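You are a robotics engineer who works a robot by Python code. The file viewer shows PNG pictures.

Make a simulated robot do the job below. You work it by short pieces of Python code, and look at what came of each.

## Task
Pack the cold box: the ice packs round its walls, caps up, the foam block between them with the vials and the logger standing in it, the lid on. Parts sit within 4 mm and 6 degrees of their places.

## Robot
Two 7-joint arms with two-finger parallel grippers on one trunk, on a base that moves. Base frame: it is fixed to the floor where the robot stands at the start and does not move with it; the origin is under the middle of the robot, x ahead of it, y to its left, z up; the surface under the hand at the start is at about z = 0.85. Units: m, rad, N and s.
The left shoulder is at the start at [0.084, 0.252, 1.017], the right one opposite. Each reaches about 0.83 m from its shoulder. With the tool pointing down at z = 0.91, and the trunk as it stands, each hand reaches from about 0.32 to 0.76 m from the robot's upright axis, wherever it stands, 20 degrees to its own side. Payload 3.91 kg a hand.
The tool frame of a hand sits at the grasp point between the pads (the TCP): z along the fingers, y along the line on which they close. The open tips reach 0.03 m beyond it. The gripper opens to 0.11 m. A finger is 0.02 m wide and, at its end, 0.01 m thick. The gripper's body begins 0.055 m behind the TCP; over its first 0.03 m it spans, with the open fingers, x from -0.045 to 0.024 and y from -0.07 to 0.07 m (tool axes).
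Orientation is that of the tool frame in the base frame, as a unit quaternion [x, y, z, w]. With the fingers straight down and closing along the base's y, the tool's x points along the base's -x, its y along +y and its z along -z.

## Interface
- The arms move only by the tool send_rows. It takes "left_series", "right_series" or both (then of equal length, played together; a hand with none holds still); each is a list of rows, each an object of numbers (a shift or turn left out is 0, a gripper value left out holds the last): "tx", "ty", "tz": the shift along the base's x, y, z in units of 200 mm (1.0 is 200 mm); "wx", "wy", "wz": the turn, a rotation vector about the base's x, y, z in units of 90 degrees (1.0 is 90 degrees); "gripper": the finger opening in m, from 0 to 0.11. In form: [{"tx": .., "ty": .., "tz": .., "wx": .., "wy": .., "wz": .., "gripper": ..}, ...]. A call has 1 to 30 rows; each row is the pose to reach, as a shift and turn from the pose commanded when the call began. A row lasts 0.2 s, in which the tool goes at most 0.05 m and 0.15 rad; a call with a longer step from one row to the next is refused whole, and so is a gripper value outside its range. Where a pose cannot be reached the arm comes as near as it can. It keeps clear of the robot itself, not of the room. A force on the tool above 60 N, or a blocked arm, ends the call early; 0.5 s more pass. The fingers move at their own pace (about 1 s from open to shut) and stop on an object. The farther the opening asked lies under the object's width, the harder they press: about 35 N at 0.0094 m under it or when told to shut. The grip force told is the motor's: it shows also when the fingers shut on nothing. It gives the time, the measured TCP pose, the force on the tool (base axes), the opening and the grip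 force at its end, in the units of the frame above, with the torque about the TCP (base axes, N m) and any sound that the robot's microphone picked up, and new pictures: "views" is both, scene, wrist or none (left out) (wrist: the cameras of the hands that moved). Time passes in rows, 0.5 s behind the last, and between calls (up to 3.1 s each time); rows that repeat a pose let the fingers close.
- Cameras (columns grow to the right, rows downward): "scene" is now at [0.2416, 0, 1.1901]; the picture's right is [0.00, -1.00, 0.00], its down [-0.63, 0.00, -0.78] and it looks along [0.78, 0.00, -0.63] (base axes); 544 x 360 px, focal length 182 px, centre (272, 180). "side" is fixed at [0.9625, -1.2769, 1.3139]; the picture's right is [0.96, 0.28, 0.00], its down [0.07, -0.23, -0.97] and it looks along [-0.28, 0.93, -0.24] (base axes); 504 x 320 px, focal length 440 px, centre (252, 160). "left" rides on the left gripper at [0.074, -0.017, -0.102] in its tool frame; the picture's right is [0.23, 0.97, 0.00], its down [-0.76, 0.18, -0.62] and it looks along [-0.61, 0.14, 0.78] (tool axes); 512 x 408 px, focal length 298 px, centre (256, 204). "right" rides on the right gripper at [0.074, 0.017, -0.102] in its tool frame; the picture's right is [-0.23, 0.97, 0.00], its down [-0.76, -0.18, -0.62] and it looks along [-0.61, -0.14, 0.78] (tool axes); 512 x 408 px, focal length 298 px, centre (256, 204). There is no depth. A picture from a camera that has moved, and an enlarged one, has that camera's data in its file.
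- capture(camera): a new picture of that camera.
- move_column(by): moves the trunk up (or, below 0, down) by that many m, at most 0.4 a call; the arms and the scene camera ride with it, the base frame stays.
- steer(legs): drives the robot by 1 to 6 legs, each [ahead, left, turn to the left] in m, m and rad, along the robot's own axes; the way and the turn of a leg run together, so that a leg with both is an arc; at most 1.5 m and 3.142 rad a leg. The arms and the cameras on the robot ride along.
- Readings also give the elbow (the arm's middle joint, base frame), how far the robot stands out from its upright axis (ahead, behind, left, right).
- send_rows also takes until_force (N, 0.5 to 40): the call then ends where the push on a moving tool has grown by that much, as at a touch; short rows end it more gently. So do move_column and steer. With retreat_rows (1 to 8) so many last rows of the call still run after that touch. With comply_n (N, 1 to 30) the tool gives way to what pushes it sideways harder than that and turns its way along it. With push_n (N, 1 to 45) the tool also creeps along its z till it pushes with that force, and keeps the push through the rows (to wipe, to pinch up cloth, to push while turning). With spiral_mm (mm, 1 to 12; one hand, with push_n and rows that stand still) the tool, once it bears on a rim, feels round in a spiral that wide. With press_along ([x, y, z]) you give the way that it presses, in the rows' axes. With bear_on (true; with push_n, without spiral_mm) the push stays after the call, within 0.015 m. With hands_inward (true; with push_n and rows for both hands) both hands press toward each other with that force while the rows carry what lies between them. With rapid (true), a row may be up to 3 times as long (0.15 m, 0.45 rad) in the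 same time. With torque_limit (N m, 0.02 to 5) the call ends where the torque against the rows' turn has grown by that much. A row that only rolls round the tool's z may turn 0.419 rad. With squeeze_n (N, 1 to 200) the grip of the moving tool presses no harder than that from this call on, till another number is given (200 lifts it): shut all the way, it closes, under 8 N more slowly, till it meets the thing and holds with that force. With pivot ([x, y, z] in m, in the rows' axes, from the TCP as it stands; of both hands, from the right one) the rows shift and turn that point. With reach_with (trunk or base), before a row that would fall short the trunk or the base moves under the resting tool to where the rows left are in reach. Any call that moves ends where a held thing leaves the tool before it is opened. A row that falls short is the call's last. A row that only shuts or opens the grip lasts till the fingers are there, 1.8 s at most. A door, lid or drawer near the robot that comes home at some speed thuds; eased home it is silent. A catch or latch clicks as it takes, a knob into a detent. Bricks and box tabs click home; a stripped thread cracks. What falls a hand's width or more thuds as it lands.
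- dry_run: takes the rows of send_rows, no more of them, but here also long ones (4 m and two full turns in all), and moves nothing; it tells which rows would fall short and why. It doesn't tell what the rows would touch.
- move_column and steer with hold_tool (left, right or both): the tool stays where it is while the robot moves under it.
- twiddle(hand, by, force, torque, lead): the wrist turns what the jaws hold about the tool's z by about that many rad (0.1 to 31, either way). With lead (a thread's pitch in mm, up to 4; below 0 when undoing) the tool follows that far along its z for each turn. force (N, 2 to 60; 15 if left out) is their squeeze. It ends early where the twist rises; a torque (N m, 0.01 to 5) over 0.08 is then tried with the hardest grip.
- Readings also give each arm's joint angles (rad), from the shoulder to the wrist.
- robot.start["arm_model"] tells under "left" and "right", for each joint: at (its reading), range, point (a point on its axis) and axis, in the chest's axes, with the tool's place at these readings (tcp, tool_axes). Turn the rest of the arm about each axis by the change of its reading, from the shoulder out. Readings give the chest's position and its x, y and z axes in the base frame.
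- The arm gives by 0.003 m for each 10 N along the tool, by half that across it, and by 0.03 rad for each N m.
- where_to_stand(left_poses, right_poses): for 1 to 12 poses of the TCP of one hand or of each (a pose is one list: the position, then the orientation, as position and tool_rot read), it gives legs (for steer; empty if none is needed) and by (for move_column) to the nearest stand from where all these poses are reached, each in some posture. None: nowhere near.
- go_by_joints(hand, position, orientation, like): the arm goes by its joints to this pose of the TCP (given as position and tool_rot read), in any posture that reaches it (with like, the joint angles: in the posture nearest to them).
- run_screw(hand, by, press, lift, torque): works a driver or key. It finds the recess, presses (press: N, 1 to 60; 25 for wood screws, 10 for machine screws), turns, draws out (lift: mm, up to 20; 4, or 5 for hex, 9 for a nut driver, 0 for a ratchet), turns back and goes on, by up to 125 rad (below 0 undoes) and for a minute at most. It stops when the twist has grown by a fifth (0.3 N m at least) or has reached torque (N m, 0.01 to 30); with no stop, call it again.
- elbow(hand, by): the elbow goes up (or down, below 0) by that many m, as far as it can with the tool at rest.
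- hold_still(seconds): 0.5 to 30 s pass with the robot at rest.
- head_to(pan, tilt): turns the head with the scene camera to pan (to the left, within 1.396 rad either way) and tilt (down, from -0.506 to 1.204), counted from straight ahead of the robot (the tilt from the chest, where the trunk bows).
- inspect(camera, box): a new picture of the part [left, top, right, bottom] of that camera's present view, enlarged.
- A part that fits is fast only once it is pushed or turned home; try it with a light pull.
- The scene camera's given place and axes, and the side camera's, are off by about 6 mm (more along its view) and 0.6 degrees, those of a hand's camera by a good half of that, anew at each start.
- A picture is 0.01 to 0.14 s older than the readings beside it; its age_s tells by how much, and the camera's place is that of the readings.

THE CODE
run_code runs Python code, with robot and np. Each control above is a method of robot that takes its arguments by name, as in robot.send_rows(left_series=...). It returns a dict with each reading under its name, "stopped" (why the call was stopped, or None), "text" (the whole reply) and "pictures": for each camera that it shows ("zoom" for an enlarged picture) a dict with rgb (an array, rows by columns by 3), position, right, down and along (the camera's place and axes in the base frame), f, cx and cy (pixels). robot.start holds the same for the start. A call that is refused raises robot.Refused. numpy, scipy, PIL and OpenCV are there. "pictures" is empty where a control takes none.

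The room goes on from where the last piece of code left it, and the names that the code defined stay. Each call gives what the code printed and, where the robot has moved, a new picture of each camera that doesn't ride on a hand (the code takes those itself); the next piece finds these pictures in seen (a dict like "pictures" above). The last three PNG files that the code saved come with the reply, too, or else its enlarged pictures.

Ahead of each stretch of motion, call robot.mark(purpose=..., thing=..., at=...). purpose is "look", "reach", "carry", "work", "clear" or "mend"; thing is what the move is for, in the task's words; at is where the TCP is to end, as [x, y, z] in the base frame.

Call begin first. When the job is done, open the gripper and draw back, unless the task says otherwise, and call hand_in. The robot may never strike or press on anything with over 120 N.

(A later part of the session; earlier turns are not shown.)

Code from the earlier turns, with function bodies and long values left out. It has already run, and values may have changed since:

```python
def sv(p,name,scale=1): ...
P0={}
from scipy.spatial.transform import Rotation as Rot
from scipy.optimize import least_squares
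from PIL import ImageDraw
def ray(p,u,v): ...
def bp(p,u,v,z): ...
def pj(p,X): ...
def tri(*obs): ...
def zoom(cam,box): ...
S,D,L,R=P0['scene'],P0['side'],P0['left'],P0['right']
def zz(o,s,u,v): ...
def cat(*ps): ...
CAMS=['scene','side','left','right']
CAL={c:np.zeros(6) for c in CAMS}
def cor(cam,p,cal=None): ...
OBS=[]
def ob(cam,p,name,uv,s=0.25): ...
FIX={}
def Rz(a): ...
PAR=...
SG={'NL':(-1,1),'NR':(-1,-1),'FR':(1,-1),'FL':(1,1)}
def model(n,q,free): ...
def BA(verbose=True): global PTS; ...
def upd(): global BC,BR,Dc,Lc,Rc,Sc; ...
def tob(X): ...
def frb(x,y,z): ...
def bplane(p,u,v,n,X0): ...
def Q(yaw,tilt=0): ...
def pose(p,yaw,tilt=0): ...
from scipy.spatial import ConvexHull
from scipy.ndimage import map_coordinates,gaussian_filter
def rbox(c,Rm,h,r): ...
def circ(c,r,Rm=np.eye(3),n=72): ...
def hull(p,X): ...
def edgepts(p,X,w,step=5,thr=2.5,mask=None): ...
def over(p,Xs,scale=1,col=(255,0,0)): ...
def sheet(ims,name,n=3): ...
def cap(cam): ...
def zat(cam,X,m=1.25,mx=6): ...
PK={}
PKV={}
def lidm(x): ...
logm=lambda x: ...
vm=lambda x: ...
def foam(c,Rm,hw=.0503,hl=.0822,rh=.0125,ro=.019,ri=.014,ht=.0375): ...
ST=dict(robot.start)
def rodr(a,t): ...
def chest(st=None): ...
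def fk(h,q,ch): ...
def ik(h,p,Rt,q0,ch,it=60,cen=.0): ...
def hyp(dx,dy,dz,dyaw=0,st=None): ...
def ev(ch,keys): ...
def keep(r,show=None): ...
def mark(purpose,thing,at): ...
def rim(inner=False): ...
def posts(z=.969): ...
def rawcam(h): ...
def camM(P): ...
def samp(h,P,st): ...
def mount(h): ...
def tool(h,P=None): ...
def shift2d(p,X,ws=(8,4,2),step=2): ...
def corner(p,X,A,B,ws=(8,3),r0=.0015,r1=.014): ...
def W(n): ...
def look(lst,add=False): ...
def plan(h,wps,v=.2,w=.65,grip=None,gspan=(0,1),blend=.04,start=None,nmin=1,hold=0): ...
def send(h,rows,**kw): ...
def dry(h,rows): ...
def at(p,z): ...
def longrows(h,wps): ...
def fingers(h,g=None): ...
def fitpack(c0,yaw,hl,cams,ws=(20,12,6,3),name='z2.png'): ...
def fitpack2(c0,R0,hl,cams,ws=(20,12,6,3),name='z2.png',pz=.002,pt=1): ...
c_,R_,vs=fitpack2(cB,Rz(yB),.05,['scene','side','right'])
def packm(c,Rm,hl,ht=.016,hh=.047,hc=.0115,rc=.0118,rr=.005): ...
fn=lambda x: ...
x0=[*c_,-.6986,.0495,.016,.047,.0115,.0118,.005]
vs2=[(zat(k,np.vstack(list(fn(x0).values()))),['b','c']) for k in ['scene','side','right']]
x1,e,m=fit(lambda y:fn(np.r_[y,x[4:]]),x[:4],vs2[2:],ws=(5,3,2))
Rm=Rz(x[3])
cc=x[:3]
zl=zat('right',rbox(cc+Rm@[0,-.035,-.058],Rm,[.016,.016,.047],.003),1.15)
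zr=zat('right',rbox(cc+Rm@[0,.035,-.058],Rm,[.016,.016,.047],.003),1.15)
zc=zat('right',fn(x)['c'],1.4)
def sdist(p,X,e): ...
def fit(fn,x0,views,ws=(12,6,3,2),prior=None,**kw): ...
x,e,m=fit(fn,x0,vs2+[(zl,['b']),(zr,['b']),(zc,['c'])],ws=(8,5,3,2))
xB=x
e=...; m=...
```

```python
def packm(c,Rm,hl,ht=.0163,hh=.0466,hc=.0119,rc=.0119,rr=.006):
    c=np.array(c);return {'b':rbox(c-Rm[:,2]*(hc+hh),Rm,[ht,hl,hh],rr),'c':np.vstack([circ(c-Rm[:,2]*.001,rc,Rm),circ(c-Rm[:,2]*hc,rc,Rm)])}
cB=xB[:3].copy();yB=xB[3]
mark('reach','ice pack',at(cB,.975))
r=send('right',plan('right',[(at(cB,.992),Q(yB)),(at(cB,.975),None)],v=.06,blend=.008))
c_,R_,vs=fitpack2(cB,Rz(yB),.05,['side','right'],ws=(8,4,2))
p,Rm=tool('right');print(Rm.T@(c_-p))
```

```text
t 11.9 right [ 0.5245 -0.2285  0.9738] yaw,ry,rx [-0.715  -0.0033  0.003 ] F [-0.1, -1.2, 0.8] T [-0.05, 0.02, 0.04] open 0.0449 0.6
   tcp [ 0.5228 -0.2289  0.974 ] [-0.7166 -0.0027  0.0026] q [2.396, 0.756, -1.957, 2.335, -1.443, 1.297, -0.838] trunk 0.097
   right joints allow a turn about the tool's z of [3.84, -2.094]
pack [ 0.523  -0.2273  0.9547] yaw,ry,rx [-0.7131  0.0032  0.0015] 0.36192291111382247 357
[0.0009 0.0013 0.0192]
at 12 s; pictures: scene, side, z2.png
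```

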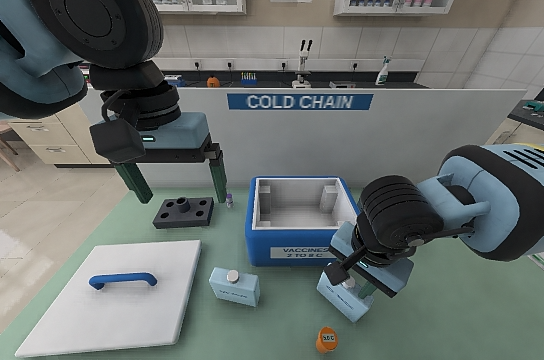

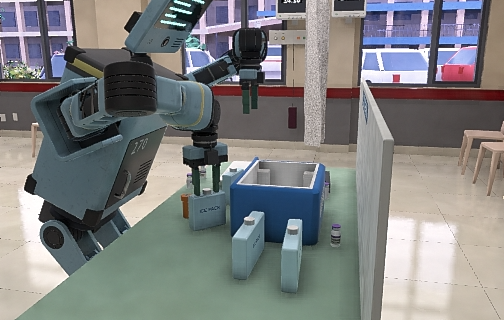

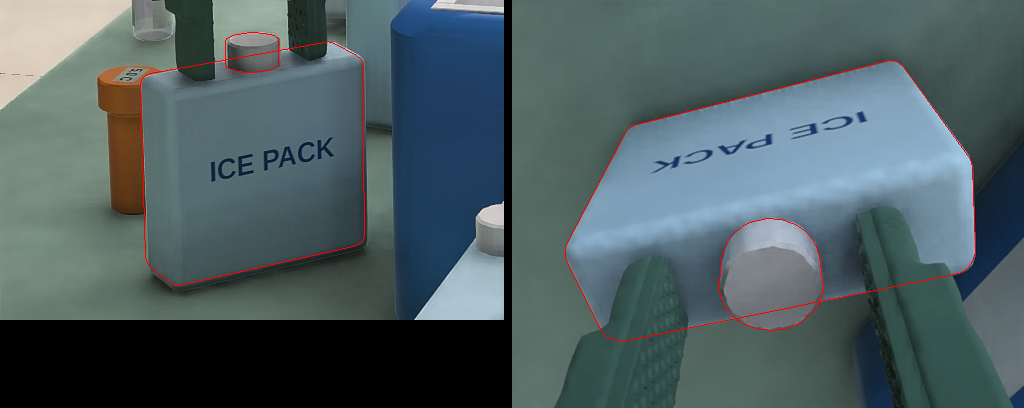

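```python
r=send('right',[{'gripper':0.0}])
assert .018<r['right_opening']<.026
by=PAR['byaw']
tB=frb(0,-.102,.996)
mark('carry','ice pack',tB)
p,Rm=tool('right')
rows=plan('right',[(at(p,1.06),None),(at(p,1.15),Q(-.95)),(frb(0,-.098,1.15),Q(by-np.pi/2)),(frb(0,-.098,1.128),None)],v=.15,blend=[.02,.03,.015])
print(len(rows))
r=send('right',rows)
p,Rm=tool('right')
def held(h,off=(0,0,.0192)):
    p,Rm=tool(h);return p+Rm@np.array(off),Rm@np.diag([-1,1,-1])
c_,R_,vs=fitpack2(*held('right'),.05,['side','right','scene'],ws=(12,6,3,2))
print('in tool',Rm.T@(c_-p),'box top',tob(c_),'bottom',tob(c_-R_[:,2]*.105))
over(cap('right'),[rim(),rim(1)]+posts(.968)+list(packm(c_,R_,.05).values()),2).save('z1.png')
```

```text
t 12.4 right [ 0.5244 -0.2285  0.9739] yaw,ry,rx [-0.715  -0.0026  0.0012] F [-0.5, -0.2, 0.9] T [0.06, -0.03, 0.01] open 0.0237 34.8
   tcp [ 0.5227 -0.229   0.9741] [-0.7165 -0.002   0.002 ] q [2.398, 0.756, -1.957, 2.335, -1.443, 1.297, -0.838] trunk 0.097
   left_mean force [0.03, 0.24, -0.25]
   right_mean force [-0.04, -0.3, 0.46]
   right joints allow a turn about the tool's z of [3.84, -2.094]
15
t 15.8 right [ 0.7168 -0.2398  1.1292] yaw,ry,rx [-1.4958 -0.0001 -0.0028] F [0.3, -0.9, -2.4] T [0.01, 0.01, 0.04] open 0.0232 34.6
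   tcp [ 0.7175 -0.2388  1.1287] [-1.4972 -0.0023 -0.0002] q [2.503, 0.559, -1.84, 1.457, -1.161, 1.625, -0.712] trunk 0.097
   right joints allow a turn about the tool's z of [4.014, -2.269]
pack [ 0.7174 -0.238   1.1095] yaw,ry,rx [-1.4964  0.0003  0.0028] 0.3924741257143616 434
in tool [ 0.0007 -0.0001  0.0191] box top [ 0.0009 -0.0974  1.1095] bottom [ 0.0009 -0.0971  1.0045]
at 16 s; pictures: scene, side, z2.png, z1.png
```

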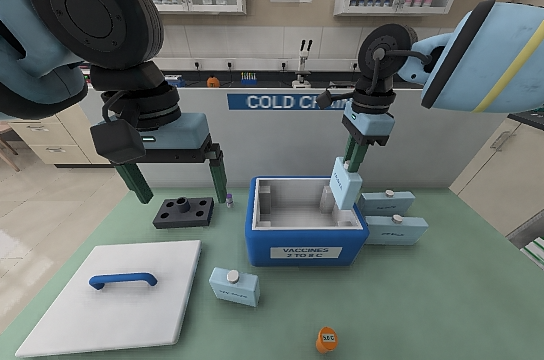

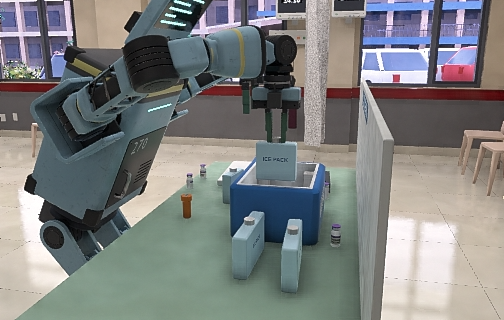

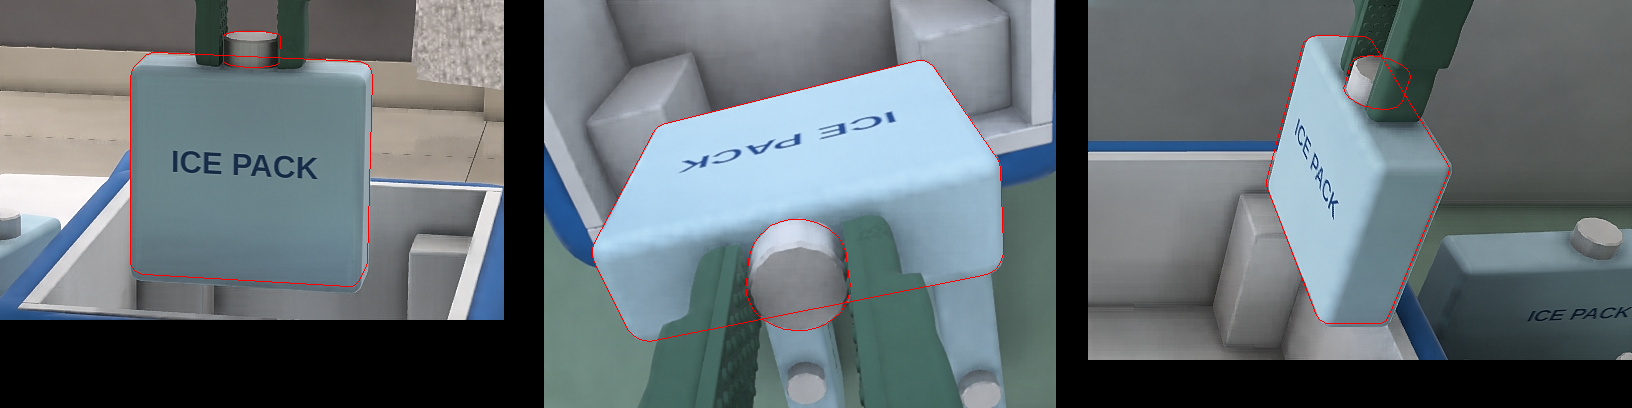

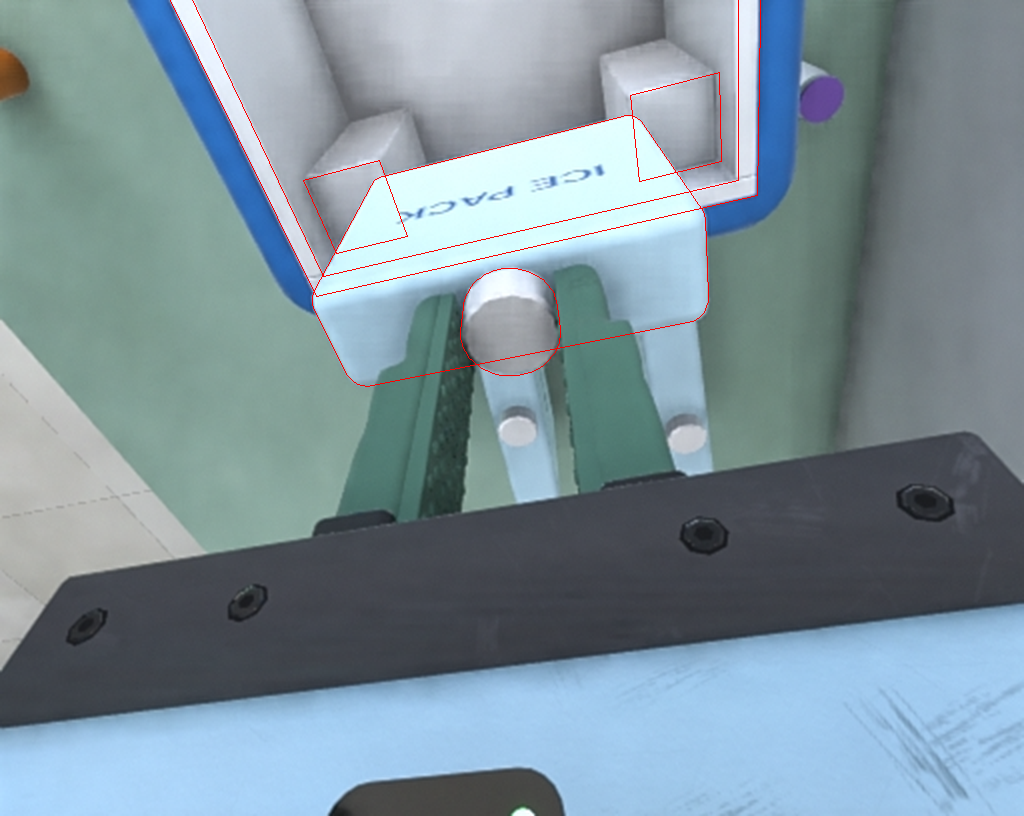

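```python
PTS['v4']=bp(cap('right'),821/2,99/2,PAR['vz']);print(PTS['v4'])
ob('side',D,'v4',zz((210,200),6.4,809,163))
new=look([('right',['FR','capC','capD','v4'])],add=True);BA();upd()
z1=zat('right',np.vstack([posts(.968)[2],W('FR')]),1.5);z2=zat('right',np.vstack([posts(.968)[1],W('NR')]),1.5)
z3=zat('scene',np.vstack([posts(.968)[3],W('NL'),W('FL')]),1.1);z4=zat('left',np.vstack([posts(.968)[0],W('NL')]),1.5)
sheet([over(z,[rim(),rim(1)]+posts(.968),1.5) for z in(z1,z2,z3,z4)],'z2.png',2)
```

```text
[ 0.8721 -0.2522  0.9013]
right FR [-1.44 -0.82]; right capC [-1.16 -0.32]; right capD [-0.79 -0.06]; right v4 [0.47 0.66]; cost 35.681671687636275 243
scene [ 0.0058 -0.0045  0.0022  0.002   0.0129  0.0037] [0.0005 0.0011 0.0009 0.001  0.0011 0.0006]
side [ 0.0053  0.0028  0.003   0.0027 -0.0062 -0.0006] [0.0014 0.0018 0.0017 0.0011 0.0011 0.0013]
left [-0.002   0.0005 -0.0019 -0.0035  0.0063 -0.0052] [0.0003 0.0009 0.0011 0.0014 0.0013 0.0012]
right [-0.0002  0.0002  0.0007  0.0014 -0.0003  0.0035] [0.0003 0.0009 0.0011 0.0013 0.0012 0.0012]
{'bx': (0.7084, 0.0002), 'by': (-0.1406, 0.0002), 'bz': (0.9923, 0.0014), 'byaw': (0.0789, 0.0011), 'bw': (0.0947, 0.0002), 'bl': (0.1269, 0.0002), 'fx': (0.7469, 0.0007), 'fy': (0.233, 0.0005), 'fz': (0.8833, 0.0016), 'fyaw': (0.1473, 0.0029), 'fw': (0.0509, 0.0003), 'fl': (0.0825, 0.0003), 'tx': (0.0098, 0.0001), 'ty': (0.0553, 0.0002), 'tz': (0.0306, 0.0014), 'capz': (0.9548, 0.0014), 'vz': (0.9018, 0.0015)}
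lTL [ 0.5894 -0.0653  0.9489] [0.0004 0.0003 0.0014]
lTR [ 0.6026 -0.2342  0.9489] [0.0004 0.0002 0.0014]
lBR [ 0.6026 -0.2341  0.8988] [0.0004 0.0003 0.0014]
lBL [ 0.5894 -0.0652  0.8988] [0.0004 0.0003 0.0014]
capB [ 0.5199 -0.3226  0.9548] [0.0003 0.0003 0.0014]
capC [ 0.6968 -0.4004  0.9548] [0.0003 0.0003 0.0014]
capD [ 0.799  -0.4229  0.9548] [0.0004 0.0005 0.0014]
capA [0.5178 0.0061 0.9548] [0.0005 0.0004 0.0014]
log [ 0.4403 -0.1807  0.9152] [0.0004 0.0005 0.0015]
v1 [0.3261 0.2091 0.9018] [0.0005 0.0007 0.0015]
v2 [0.3323 0.0748 0.9018] [0.0004 0.0005 0.0015]
v3 [0.8021 0.0957 0.9018] [0.0008 0.0005 0.0015]
tI [0.5043 0.0376 0.9092] [0.0013 0.0005 0.0025]
tK [ 0.4964 -0.0224  0.9008] [0.0012 0.0008 0.0025]
v4 [ 0.8731 -0.2527  0.9018] [0.0004 0.0004 0.0015]
big right capB [0.0259 0.6092]
big right capB [-0.1763 -0.7314]
at 16 s; pictures: z1.png, z2.png
```

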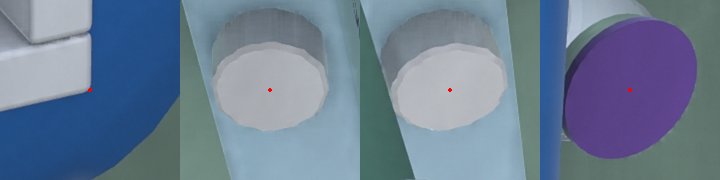

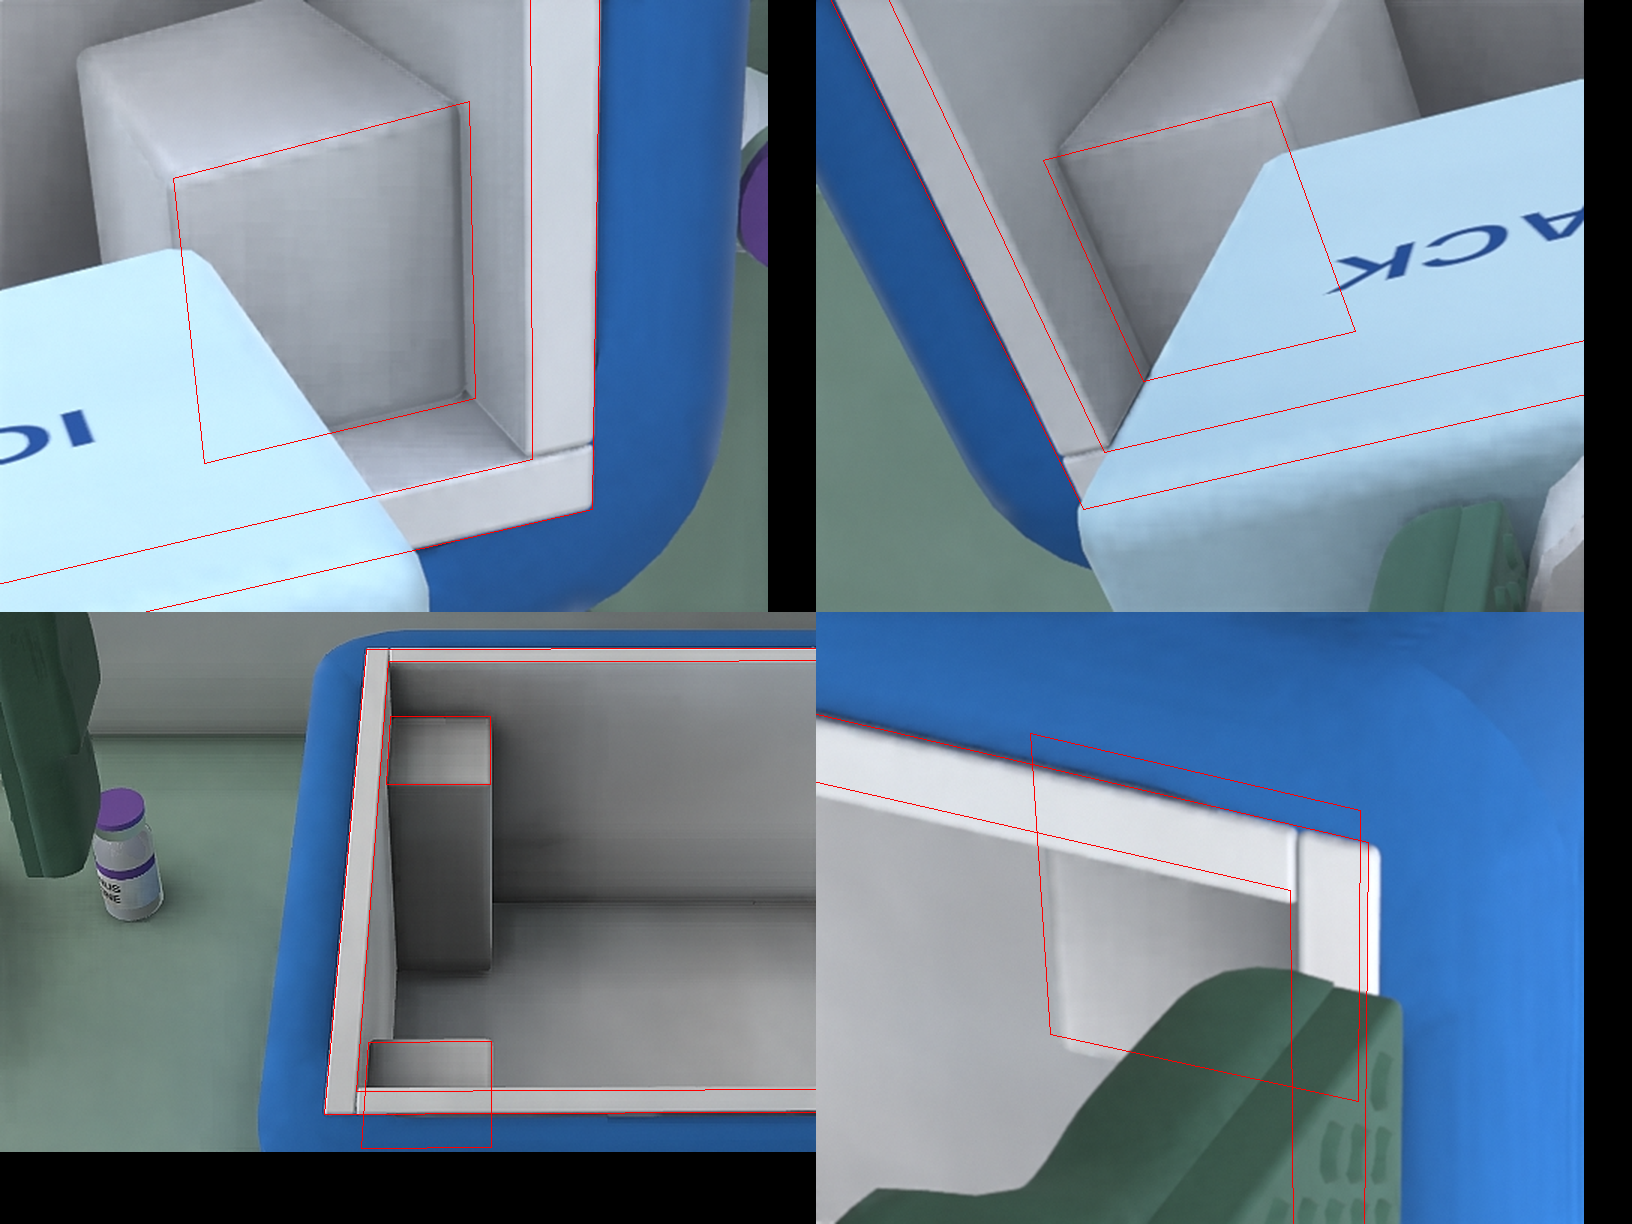

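```python
def rim(inner=False): 
    w,l=(.087,.119) if inner else (PAR['bw'],PAR['bl'])
    return np.array([frb(a*w,b*l,PAR['bz']) for a,b in SG.values()])
def posts(z=.968): return [np.array([frb(a*x,b*y,z) for x in(.0525,.087) for y in(.0845,.119)]) for a,b in SG.values()]
by=PAR['byaw']
c_,R_,vs=fitpack2(*held('right'),.05,['right','scene'],ws=(8,4,2))
def goal(h,c,Ro,c2,Ro2):
    p,Rm=tool(h);dR=Ro2@Ro.T
    return c2+dR@(p-c),Rot.from_matrix(dR@Rm)
Rt=Rz(by-np.pi/2)
w=[goal('right',c_,R_,frb(0,y,z),Rt) for y,z in((-.0995,1.085),(-.1017,1.0),(-.1017,.973))]
mark('carry','ice pack',w[-1][0])
r=send('right',plan('right',w,v=.06,blend=.01),until_force=4)
c_,R_,vs=fitpack2(*held('right'),.05,['right','scene'],ws=(8,4,2))
print('box top',tob(c_),'bottom',tob(c_-R_[:,2]*.105))
over(cap('right'),[rim(),rim(1)]+posts(.968)+list(packm(c_,R_,.05).values()),2).save('z1.png')
```

```text
pack [ 0.7173 -0.2382  1.1092] yaw,ry,rx [-1.495  -0.0005  0.0039] 0.3917891446232744 320
STOPPED: stopped in row 14 (right hand): the force on the tool changed by as much as was asked; the commanded pose now lies on the row's line, as far along as the tool got
t 21.9 right [ 0.7177 -0.2416  0.9998] yaw,ry,rx [-1.4817 -0.0015 -0.0013] F [0.3, 0.4, -2.2] T [0.0, -0.03, -0.01] open 0.0232 34.7
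   tcp [ 0.7156 -0.2432  0.9992] [-1.4854 -0.0028 -0.0005] q [2.344, 0.602, -1.948, 1.593, -1.3, 1.386, -0.66] trunk 0.099
   right joints allow a turn about the tool's z of [3.84, -2.269]
   stopped in row 14 (right hand) the force on the tool changed by as much as was asked; the commanded pose now lies on the row's line, as far along as the tool got
pack [ 0.7155 -0.2425  0.9801] yaw,ry,rx [-1.4842 -0.0029  0.0021] 0.26942258934390395 261
box top [-0.0009 -0.1022  0.9801] bottom [-0.0006 -0.102   0.8751]
at 22 s; pictures: scene, side, z2.png, z1.png
```

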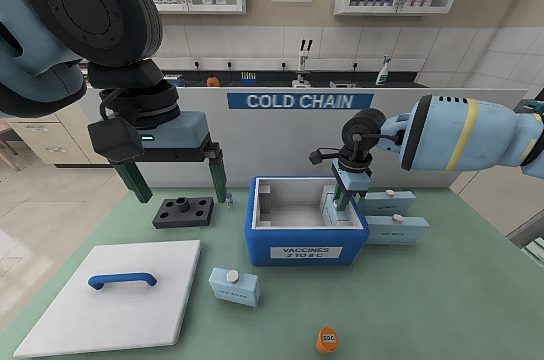

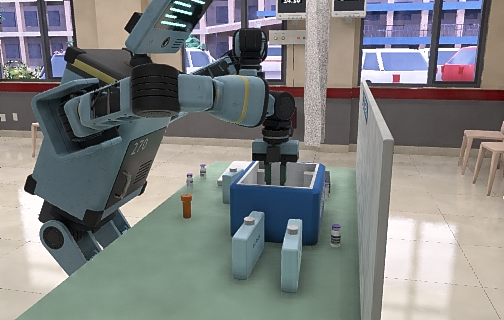

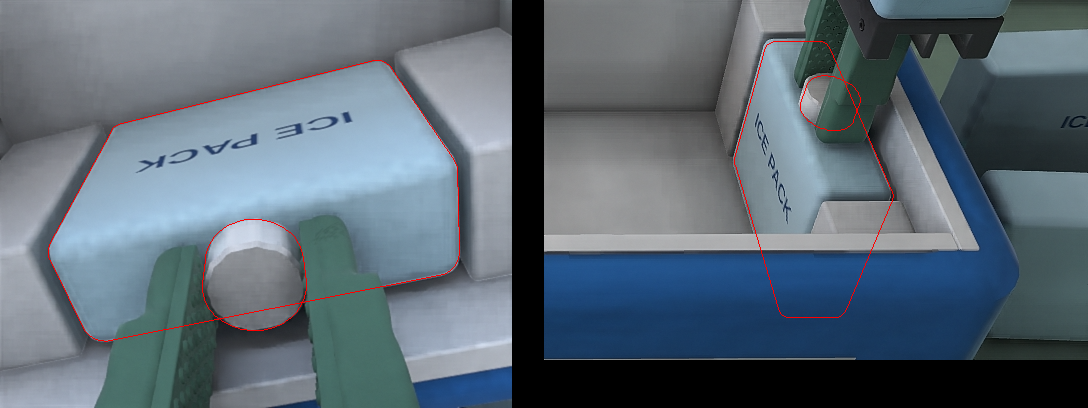

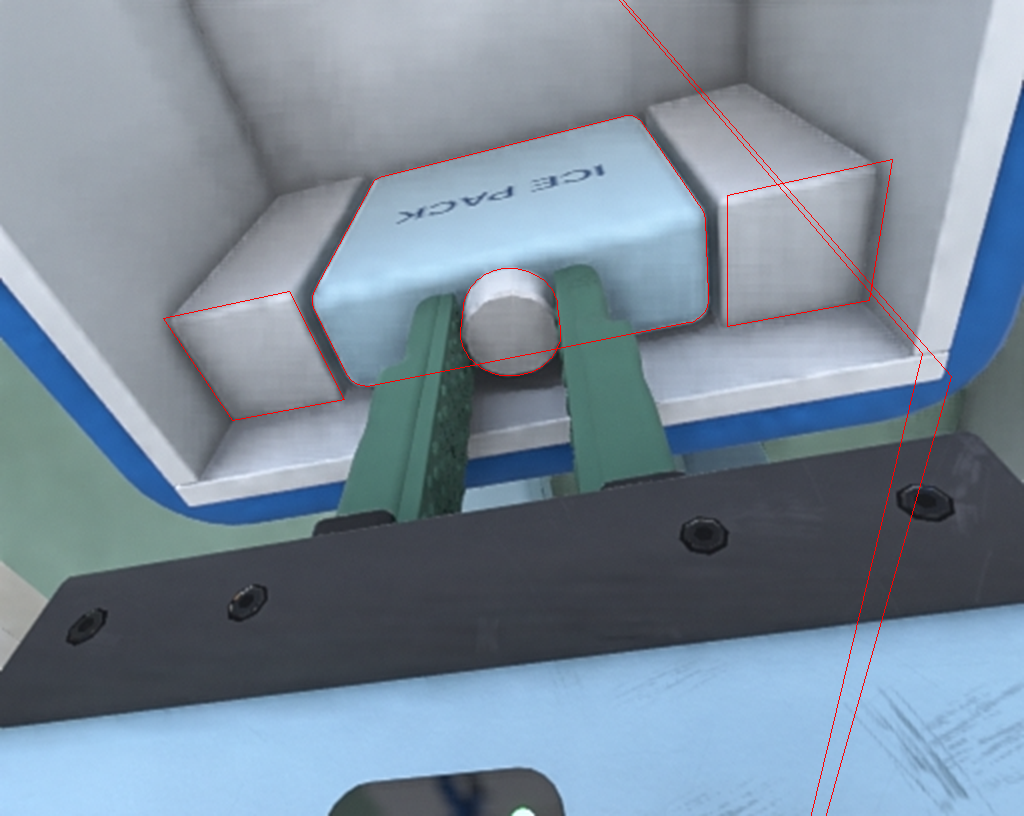

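```python
Pn=cap('right')
f1=tob(bplane(Pn,746/2,85/2,BR[:,1],frb(0,-.0845,0)));f2_=tob(bplane(Pn,277/2,196/2,BR[:,1],frb(0,-.0845,0)));print(f1,f2_)
new=look([('right',['FR','NR'])],add=False)
assert abs(f1[2]-.875)<.004
cC=PTS['capC'];yC=PK['C2'][3]
p,Rm=tool('right')
mark('clear','ice pack',at(p,1.06))
r=send('right',[{'gripper':.042}])
mark('reach','ice pack',at(cC,.975))
r=send('right',plan('right',[(at(p,1.065),None),(at(cC,1.065),Q(-.25)),(at(cC,1.0),Q(yC))],blend=[.02,.03]))
c_,R_,vs=fitpack2(cC,Rz(yC),.0823,['right','side'],ws=(14,8,4,2))
cP,RP,_=fitpack2(frb(0,-.102,.98),Rz(by-np.pi/2),.05,['scene'],ws=(5,3,2),name='z3.png',pz=.0002,pt=.001);print(tob(cP))
```

```text
[ 0.0828 -0.0845  0.8812] [-0.0858 -0.0845  0.8776]
right FR [ 0.34 -0.04]; right NR [ 0.57 -0.22]; Traceback (most recent call last):
  File "code33", line 4, in <module>
    assert abs(f1[2]-.875)<.004
           ^^^^^^^^^^^^^^^^^^^^
AssertionError
at 22 s; pictures: z1.png
```

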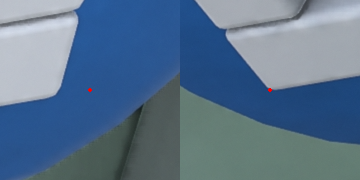

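```python
new=look([('scene',['NL','NR','FL','lTL','lTR','lBL','lBR','capA','log','fNL','fNR']),('side',['NL','NR','FR','FL'])])
z1=zat('right',[frb(.05,-.0845,.875),frb(.087,-.0845,.875),frb(.03,-.0845,.875)],1.5);z2=zat('right',[frb(-.05,-.0845,.875),frb(-.087,-.0845,.875),frb(-.03,-.0845,.875)],1.5)
z3=zat('right',np.vstack([posts(.968)[2],W('FR')]),1.3);z4=zat('right',np.vstack([posts(.968)[1],W('NR')]),1.3)
sheet([over(z,posts(.875)[1:3]+posts(.968)[1:3],1.5) for z in(z2,z1,z4,z3)],'z2.png',2)
```

```text
scene NL [-0.12 -0.27]; scene NR [ 0.04 -0.06]; scene FL [-0.11 -0.19]; scene lTL [-0.17  0.06]; scene lTR [-0.01 -0.02]; scene lBL [-0.21  0.02]; scene lBR [-0.   -0.04]; scene capA [-0.23 -0.06]; scene log [-0.11 -0.12]; scene fNL [-0.22 -0.15]; scene fNR [-0.14 -0.05]; side NL [-0.44  0.5 ]; side NR [-0.01  0.04]; side FR [-0.04 -0.02]; side FL [ 0.03 -0.12];
at 22 s; pictures: z1.png, z2.png
```

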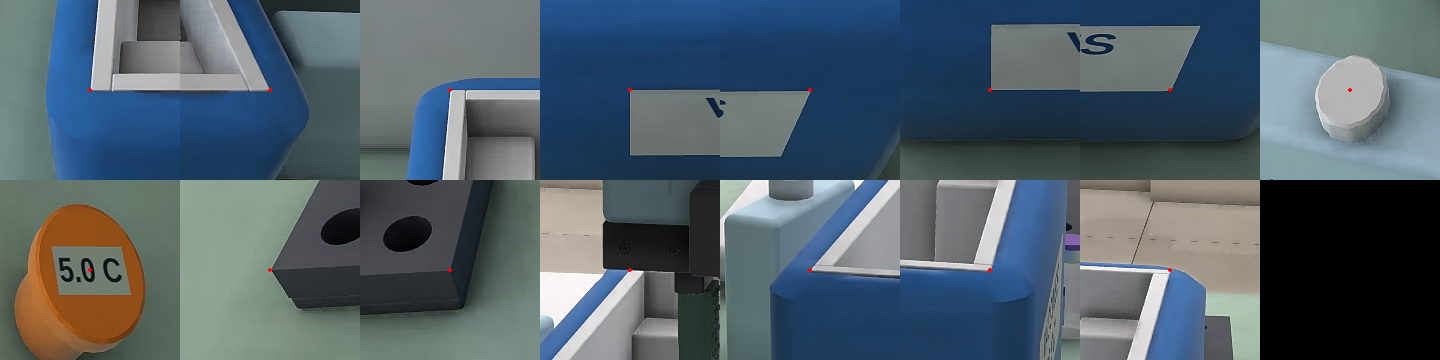

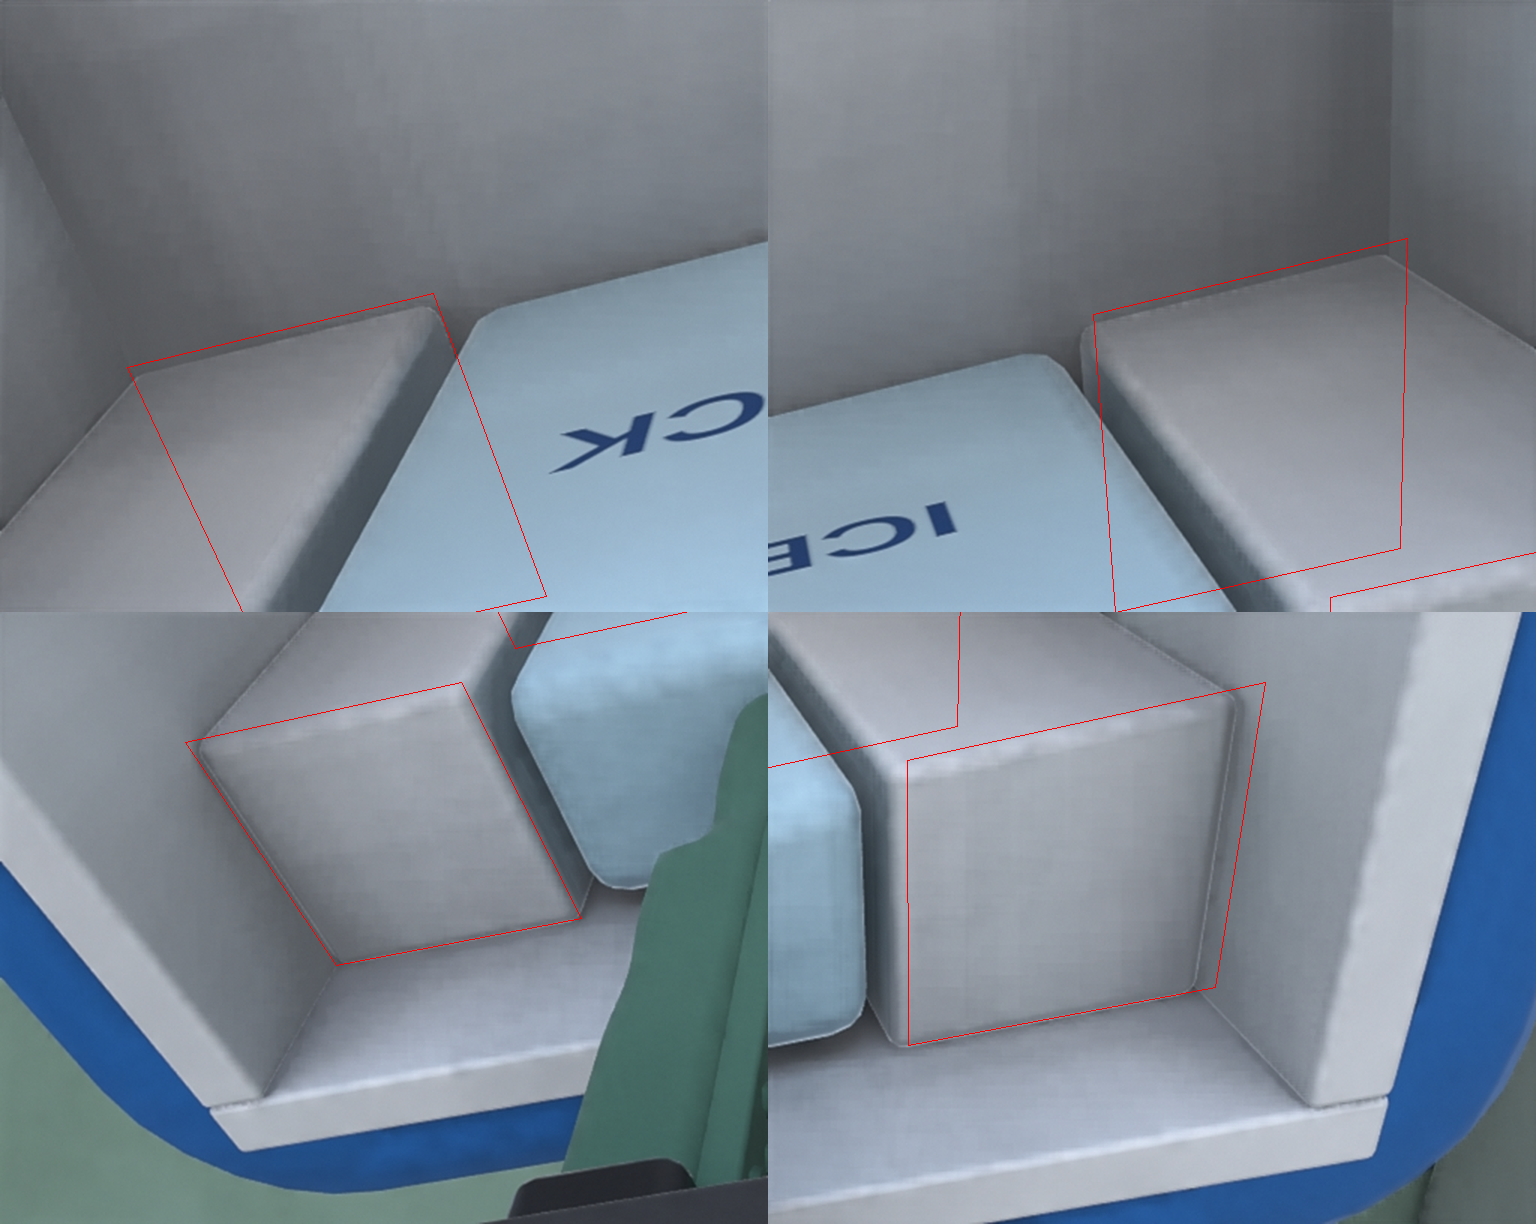

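```python
corner.__defaults__=((40,8,3),.004,.012)
new=look([('right',['FR'])],add=False)
corner.__defaults__=((8,3),.0015,.014)
raw=rawcam('right');u=pj(cor('right',raw),W('FR'));print(new[0][3]-u)
OBS.append(('right',raw,'FR',u+np.array([57-90,97-90])/6+[.34,-.04],.4))
new=look([('right',['NR'])],add=True);BA();upd()
cC=PTS['capC'];yC=PK['C2'][3]
p,Rm=tool('right')
mark('clear','ice pack',at(p,1.06))
r=send('right',[{'gripper':.042}])
mark('reach','ice pack',at(cC,.975))
r=send('right',plan('right',[(at(p,1.065),None),(at(cC,1.065),Q(-.25)),(at(cC,1.0),Q(yC))],blend=[.02,.03]))
c_,R_,vs=fitpack2(cC,Rz(yC),.0823,['right','side'],ws=(14,8,4,2))
cP,RP,_=fitpack2(frb(0,-.102,.98),Rz(by-np.pi/2),.05,['scene'],ws=(5,3,2),name='z3.png',pz=.0002,pt=.001);print(tob(cP))
```

```text
right FR [-5.37  0.96]; [-5.3658  0.9584]
right NR [ 0.57 -0.22]; cost 53.54334112313129 247
scene [ 0.006  -0.0044  0.0021  0.0017  0.0129  0.0035] [0.0005 0.0011 0.0009 0.001  0.001  0.0006]
side [ 0.0054  0.0029  0.0036  0.0027 -0.0065 -0.0003] [0.0013 0.0018 0.0017 0.0011 0.0011 0.0013]
left [-0.002   0.0005 -0.0021 -0.0028  0.0061 -0.0053] [0.0003 0.0009 0.0011 0.0013 0.0012 0.0011]
right [ 0.0003 -0.0001  0.0003  0.0005 -0.0021  0.0021] [0.0003 0.0009 0.0011 0.0011 0.0012 0.0009]
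{'bx': (0.7081, 0.0002), 'by': (-0.1408, 0.0002), 'bz': (0.9921, 0.0014), 'byaw': (0.079, 0.0011), 'bw': (0.0945, 0.0002), 'bl': (0.1269, 0.0001), 'fx': (0.7467, 0.0007), 'fy': (0.2328, 0.0005), 'fz': (0.883, 0.0015), 'fyaw': (0.1474, 0.0029), 'fw': (0.0509, 0.0003), 'fl': (0.0825, 0.0003), 'tx': (0.0098, 0.0001), 'ty': (0.0555, 0.0002), 'tz': (0.0308, 0.0014), 'capz': (0.9548, 0.0014), 'vz': (0.9016, 0.0015)}
lTL [ 0.5892 -0.0656  0.9487] [0.0004 0.0003 0.0014]
lTR [ 0.6025 -0.2344  0.9487] [0.0003 0.0002 0.0014]
lBR [ 0.6026 -0.2344  0.8985] [0.0004 0.0002 0.0014]
lBL [ 0.5893 -0.0655  0.8985] [0.0004 0.0003 0.0014]
capB [ 0.5197 -0.3229  0.9548] [0.0003 0.0003 0.0014]
capC [ 0.6967 -0.4007  0.9548] [0.0003 0.0003 0.0014]
capD [ 0.7989 -0.4229  0.9547] [0.0004 0.0005 0.0014]
capA [0.5176 0.0059 0.9547] [0.0005 0.0004 0.0014]
log [ 0.4401 -0.1809  0.9151] [0.0004 0.0005 0.0015]
v1 [0.3258 0.2089 0.9016] [0.0005 0.0007 0.0015]
v2 [0.3321 0.0747 0.9016] [0.0004 0.0005 0.0015]
v3 [0.8019 0.0955 0.9016] [0.0008 0.0005 0.0015]
tI [0.5041 0.0374 0.9091] [0.0012 0.0005 0.0025]
tK [ 0.4961 -0.0226  0.9008] [0.0012 0.0008 0.0025]
v4 [ 0.8728 -0.2525  0.9016] [0.0004 0.0004 0.0015]
big right capB [0.0495 0.6205]
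big right capB [-0.1489 -0.7146]
big right capC [ 0.0622 -0.7129]
big right FR [-0.4362  0.8312]
big right FR [ 2.9526 -0.2625]
t 22.4 right [ 0.7177 -0.2416  1.    ] yaw,ry,rx [-1.4817 -0.0015 -0.0013] F [0.1, -0.8, 0.2] T [0.02, 0.02, 0.0] open 0.042 0.0
   tcp [ 0.7157 -0.2432  0.9993] [-1.4854 -0.0032 -0.0003] q [2.344, 0.602, -1.948, 1.593, -1.3, 1.386, -0.66] trunk 0.099
   left_mean force [-0.08, 0.05, -0.19]
   right_mean force [0.0, -0.03, -0.75]
   right joints allow a turn about the tool's z of [3.84, -2.269]
t 25.8 right [ 0.696  -0.3977  1.0014] yaw,ry,rx [ 0.036   0.0019 -0.004 ] F [0.9, -0.1, 0.9] T [-0.01, -0.03, 0.0] open 0.042 0.0
   tcp [ 0.695  -0.3994  1.0015] [ 0.0325  0.0022 -0.0043] q [2.309, 1.005, -1.859, 1.712, -1.421, 1.518, -2.416] trunk 0.099
   right joints allow a turn about the tool's z of [5.411, -0.524]
pack [ 0.6951 -0.4014  0.9559] yaw,ry,rx [ 0.0341  0.0019 -0.0001] 0.1917551127062609 281
pack [ 0.7111 -0.2394  0.9862] yaw,ry,rx [-1.4884  0.0001  0.0002] 0.23700514370840153 123
[-0.0048 -0.0985  0.9862]
at 26 s; pictures: scene, side, z1.png, z2.png, z3.png
```

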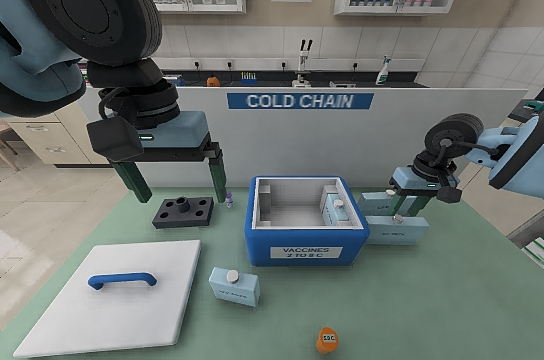

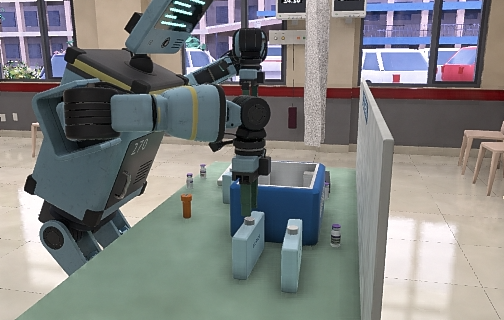

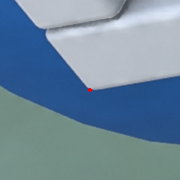

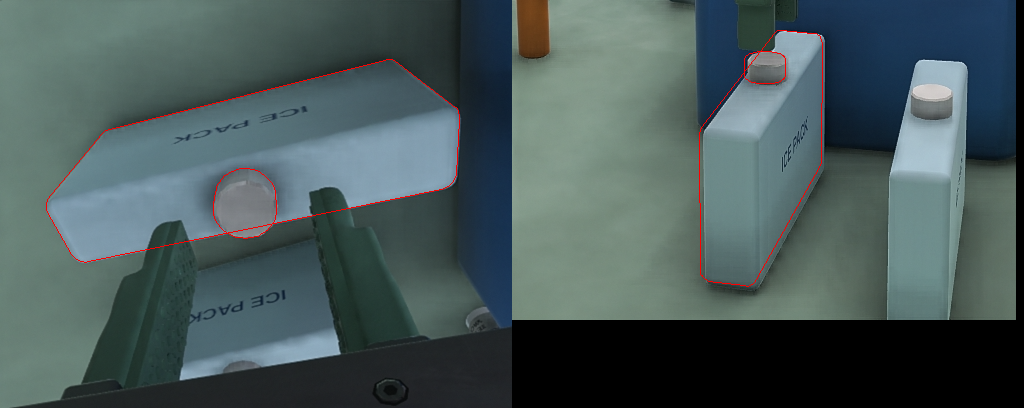

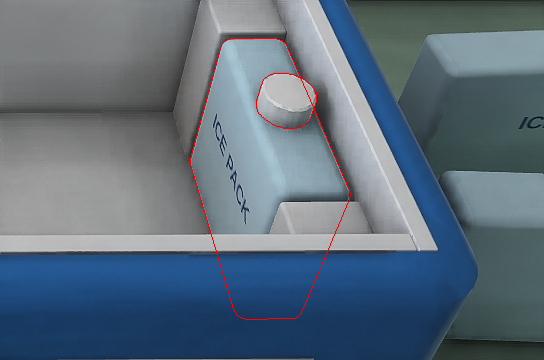

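```python
def straight(p,a,b,w=4):
    im=gaussian_filter(p['rgb'].astype(float),(.8,.8,0));a=np.array(a,float);b=np.array(b,float);t=(b-a)/np.linalg.norm(b-a);N=np.array([t[1],-t[0]])
    s=np.linspace(0,1,200);P=a+s[:,None]*(b-a);d=np.arange(-w,w+.01,.05);G=P[:,None]+d[None,:,None]*N
    v=np.stack([map_coordinates(im[...,c],[G[...,1]-.5,G[...,0]-.5],order=3) for c in range(3)],-1)
    g=np.linalg.norm(v[:,20:]-v[:,:-20],axis=-1);e=d[g.argmax(1)+10];e=np.median(e.reshape(10,20),1);return e-np.polyval(np.polyfit(np.arange(10),e,1),np.arange(10))
print(straight(R,(2,363),(510,301)));print(straight(L,(2,288),(510,351)))
print(straight(S,(70,18.5),(515,25)))
def BAtest(usef,usep):
    fn=list(PTS);ks=list(PAR);ids=[]
    key=lambda o:(o[0],)+tuple(o[1]['position'])
    for o in OBS:
        if key(o) not in ids: ids.append(key(o))
    x0=np.concatenate([np.concatenate([CAL[c] for c in CAMS]),[PAR[k] for k in ks],np.ravel([PTS[n] for n in fn]),np.zeros(4+3*len(ids))]);n0=24+len(ks)+3*len(fn)
    def res(x):
        cal={c:x[6*i:6*i+6] for i,c in enumerate(CAMS)};q=dict(zip(ks,x[24:24+len(ks)]));fr=dict(zip(fn,x[24+len(ks):n0].reshape(-1,3)));fs=x[n0:n0+4];dp=x[n0+4:].reshape(-1,3);r=[];cc={}
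        for o in OBS:
            cam,p,n,uv,s=o;k=key(o)
            if k not in cc:
                c=cor(cam,p,cal[cam]);c['f']=c['f']*(1+fs[CAMS.index(cam)]);c['position']=c['position']+dp[ids.index(k)];cc[k]=c
            X=model(n,q,fr)
            if n in FIX: X=X+dp[ids.index((n[0],)+tuple(P0[n[0]]['position']))]
            r+=list((pj(cc[k],X)-uv)/s)
        for c in CAMS:
            k=1 if c in('scene','side') else .55
            r+=list(cal[c][:3]/(.005*k))+list(cal[c][3:]/(.008*k))
        r+=[(q['tx']-.01)/.0005,(q['ty']-.055)/.0003,(q['tz']-.03)/.002]+list(fs/usef)+list(dp.ravel()/usep)
        for n in fn:
            if n.startswith('cap'): r.append((fr[n][2]-q['capz'])/.0002)
            if n in('v1','v2','v3','v4'): r.append((fr[n][2]-q['vz'])/.0002)
        return np.array(r)
    so=least_squares(res,x0,x_scale=.01,loss='soft_l1',f_scale=2,max_nfev=15);print(usef,usep,so.cost,so.x[n0:n0+4],so.x[24:30])
    if usep>1e-5:
        for k,d in zip(ids,so.x[n0+4:].reshape(-1,3)): print(k[0],np.array(k[1:]),d)
BAtest(1e-6,1e-6);BAtest(.01,1e-6);BAtest(1e-6,.001)
```

```text
[ 0.0077  0.0038 -0.0002 -0.0041 -0.008   0.013  -0.0159 -0.0198  0.0012  0.0223]
[ 0.0773 -0.0338  0.0052 -0.0309  0.008  -0.028  -0.0391 -0.0502  0.0138  0.0777]
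[-0.0373  0.1505  0.1382  0.3759 -1.1364 -0.3986  0.5391  0.5518  0.4645 -0.6477]
1e-06 1e-06 53.38776431697134 [-0.  0.  0.  0.] [ 0.7081 -0.1408  0.9922  0.079   0.0945  0.1269]
0.01 1e-06 50.31015949633675 [-0.0011  0.0017  0.0023  0.0094] [ 0.708  -0.1407  0.9918  0.0789  0.0945  0.1269]
1e-06 0.001 19.63696489773484 [ 0.  0. -0. -0.] [ 0.7078 -0.141   0.9923  0.0778  0.0947  0.127 ]
right [ 0.4605 -0.2616  1.2564] [-0.0003 -0.0002  0.0001]
left [0.3376 0.112  1.2623] [ 0.0006  0.0006 -0.0001]
scene [0.2416 0.     1.1901] [ 0.0003 -0.0003  0.0003]
side [ 0.9625 -1.2769  1.3139] [ 0.0001  0.0001 -0.0001]
scene [ 0.3526 -0.0776  1.3374] [-0.0001  0.0001 -0.0002]
left [0.4846 0.0464 1.2633] [ 0.0001 -0.     -0.0006]
right [ 0.4649 -0.26    1.2562] [-0.0007 -0.0001 -0.0002]
right [ 0.7289 -0.1639  1.2306] [-0.0004 -0.001  -0.0001]
right [ 0.7261 -0.1682  1.1011] [0.0004 0.0007 0.0012]
at 26 s; pictures: none, as the robot has not moved
```

```python
FLIP=np.diag([-1.,1,-1])
def yawof(Rm): return np.arctan2(-Rm[0,1],Rm[1,1])
def grasp_pack(h,c0,yaw,hl):
    c,Ro,_=fitpack2(c0,Rz(yaw),hl,[h],ws=(14,8,4,2),pz=.0005,pt=.002)
    assert np.linalg.norm(c-c0)<.006
    mark('reach','ice pack',c+[0,0,.02])
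    send(h,plan(h,[(c+[0,0,.02],Q(yawof(Ro)))],v=.06))
    c,Ro,_=fitpack2(c,Ro,hl,[h],ws=(14,8,4,2),pz=.0005,pt=.002)
    p,Rm=tool(h);o=Rm.T@(c-p);print('in tool',o)
    return o
o=grasp_pack('right',c_,yC,.0823)
assert abs(o[0])<.002 and abs(o[1])<.003 and o[2]<.0215
r=send('right',[{'gripper':0.0}])
assert .02<r['right_opening']<.026
p,Rm=tool('right');by=PAR['byaw']
rows=plan('right',[(at(p,1.15),None),(frb(-.066,0,1.15),Q(by)),(frb(-.066,0,1.128),None)],v=.15,blend=[.025,.015]);dry('right',rows)
print(ST['left_position'],frb(-.066,0,1.15))
```

```text
pack [ 0.695  -0.4014  0.956 ] yaw,ry,rx [ 0.0342  0.0016 -0.0007] 0.18624998433963924 218
t 27.1 right [ 0.6975 -0.4001  0.9761] yaw,ry,rx [ 0.034  -0.0079  0.0041] F [0.4, -0.3, 0.1] T [-0.02, 0.0, 0.0] open 0.042 0.1
   tcp [ 0.6967 -0.401   0.974 ] [ 0.0301 -0.0066  0.0059] q [2.279, 1.012, -1.899, 1.717, -1.445, 1.445, -2.417] trunk 0.099
   right joints allow a turn about the tool's z of [5.411, -0.524]
pack [ 0.6963 -0.4009  0.955 ] yaw,ry,rx [ 0.0344  0.0014 -0.0008] 0.2403710615427883 200
in tool [ 0.0006 -0.      0.019 ]
t 27.6 right [ 0.6975 -0.4001  0.9761] yaw,ry,rx [ 0.034  -0.0079  0.0041] F [0.0, 0.2, -0.1] T [0.05, 0.0, 0.04] open 0.0234 34.8
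   tcp [ 0.6968 -0.4009  0.9741] [ 0.03   -0.0063  0.0056] q [2.279, 1.012, -1.899, 1.717, -1.445, 1.445, -2.417] trunk 0.099
   left_mean force [-0.06, -0.05, 0.11]
   right_mean force [0.04, 0.15, 0.23]
   right joints allow a turn about the tool's z of [5.411, -0.524]
17 every row is in reach
[0.5557, 0.0713, 1.1604] [ 0.6423 -0.146   1.15  ]
at 28 s; pictures: scene, side, z2.png
```

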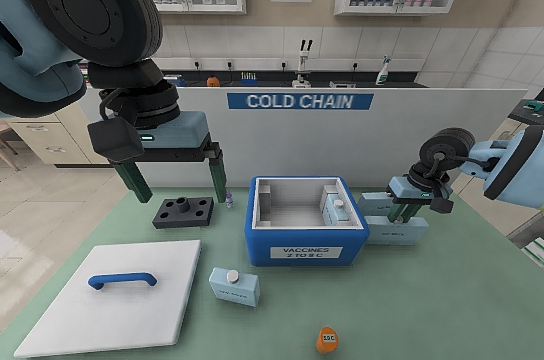

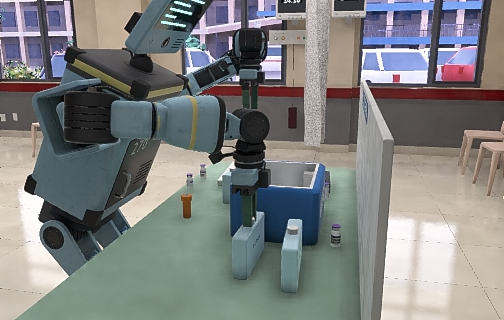

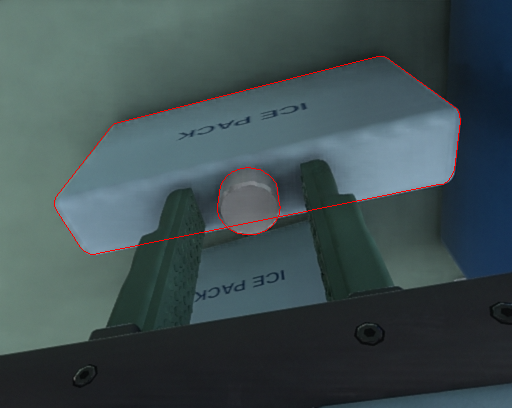

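```python
mark('carry','ice pack',frb(-.0695,0,.999))
r=send('right',rows)
def lines(im,p,Xs,scale=1,col=(255,255,0)):
    d=ImageDraw.Draw(im)
    for X in Xs:
        for i in range(len(X)):
            P=X[i]+(X[(i+1)%len(X)]-X[i])*np.linspace(0,1,40)[:,None];P=P[(P-p['position'])@p['along']>.02]
            if len(P)>1: d.line([tuple(a) for a in pj(p,P)*scale-.5],fill=col)
    return im
def boxlines(): return [rim(),rim(1)]+[q[[0,1,3,2]] for q in posts()]
def show_held(h,hl,cams=None):
    c,Ro,vs=fitpack2(*held(h),hl,[h],ws=(12,6,3,2),pz=.0005)
    p,Rm=tool(h);print('in tool',Rm.T@(c-p),'box top',tob(c),'bottom',tob(c-Ro[:,2]*.105),'yaw',yawof(Ro)-PAR['byaw'])
    M=list(packm(c,Ro,hl).values());P=cap(h)
    lines(over(P,M,2),P,boxlines(),2).save('z2.png')
    sheet([over(zat(k,np.vstack(M+[rim()]),1.05),M,1.5) for k in('scene','side')],'z3.png')
    return c,Ro
c_,R_=show_held('right',.0823)
```

```text
t 31.4 right [ 0.6426 -0.1454  1.131 ] yaw,ry,rx [ 0.084  -0.0022 -0.0039] F [-0.4, 0.1, -4.9] T [0.03, -0.02, -0.01] open 0.0236 35.5
   tcp [ 0.6431 -0.1449  1.1295] [ 0.0843 -0.0023 -0.0043] q [2.499, 0.433, -1.721, 1.646, -1.131, 1.606, -1.96] trunk 0.099
   right joints allow a turn about the tool's z of [5.236, -1.047]
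pack [ 0.6422 -0.1447  1.1107] yaw,ry,rx [ 0.0892  0.0033 -0.0119] 0.2280268934983951 201
in tool [0.0009 0.0003 0.0188] box top [-0.066   0.0013  1.1107] bottom [-0.0664  0.0001  1.0057] yaw 0.010165556248440982
at 31 s; pictures: scene, side, z2.png, z3.png
```

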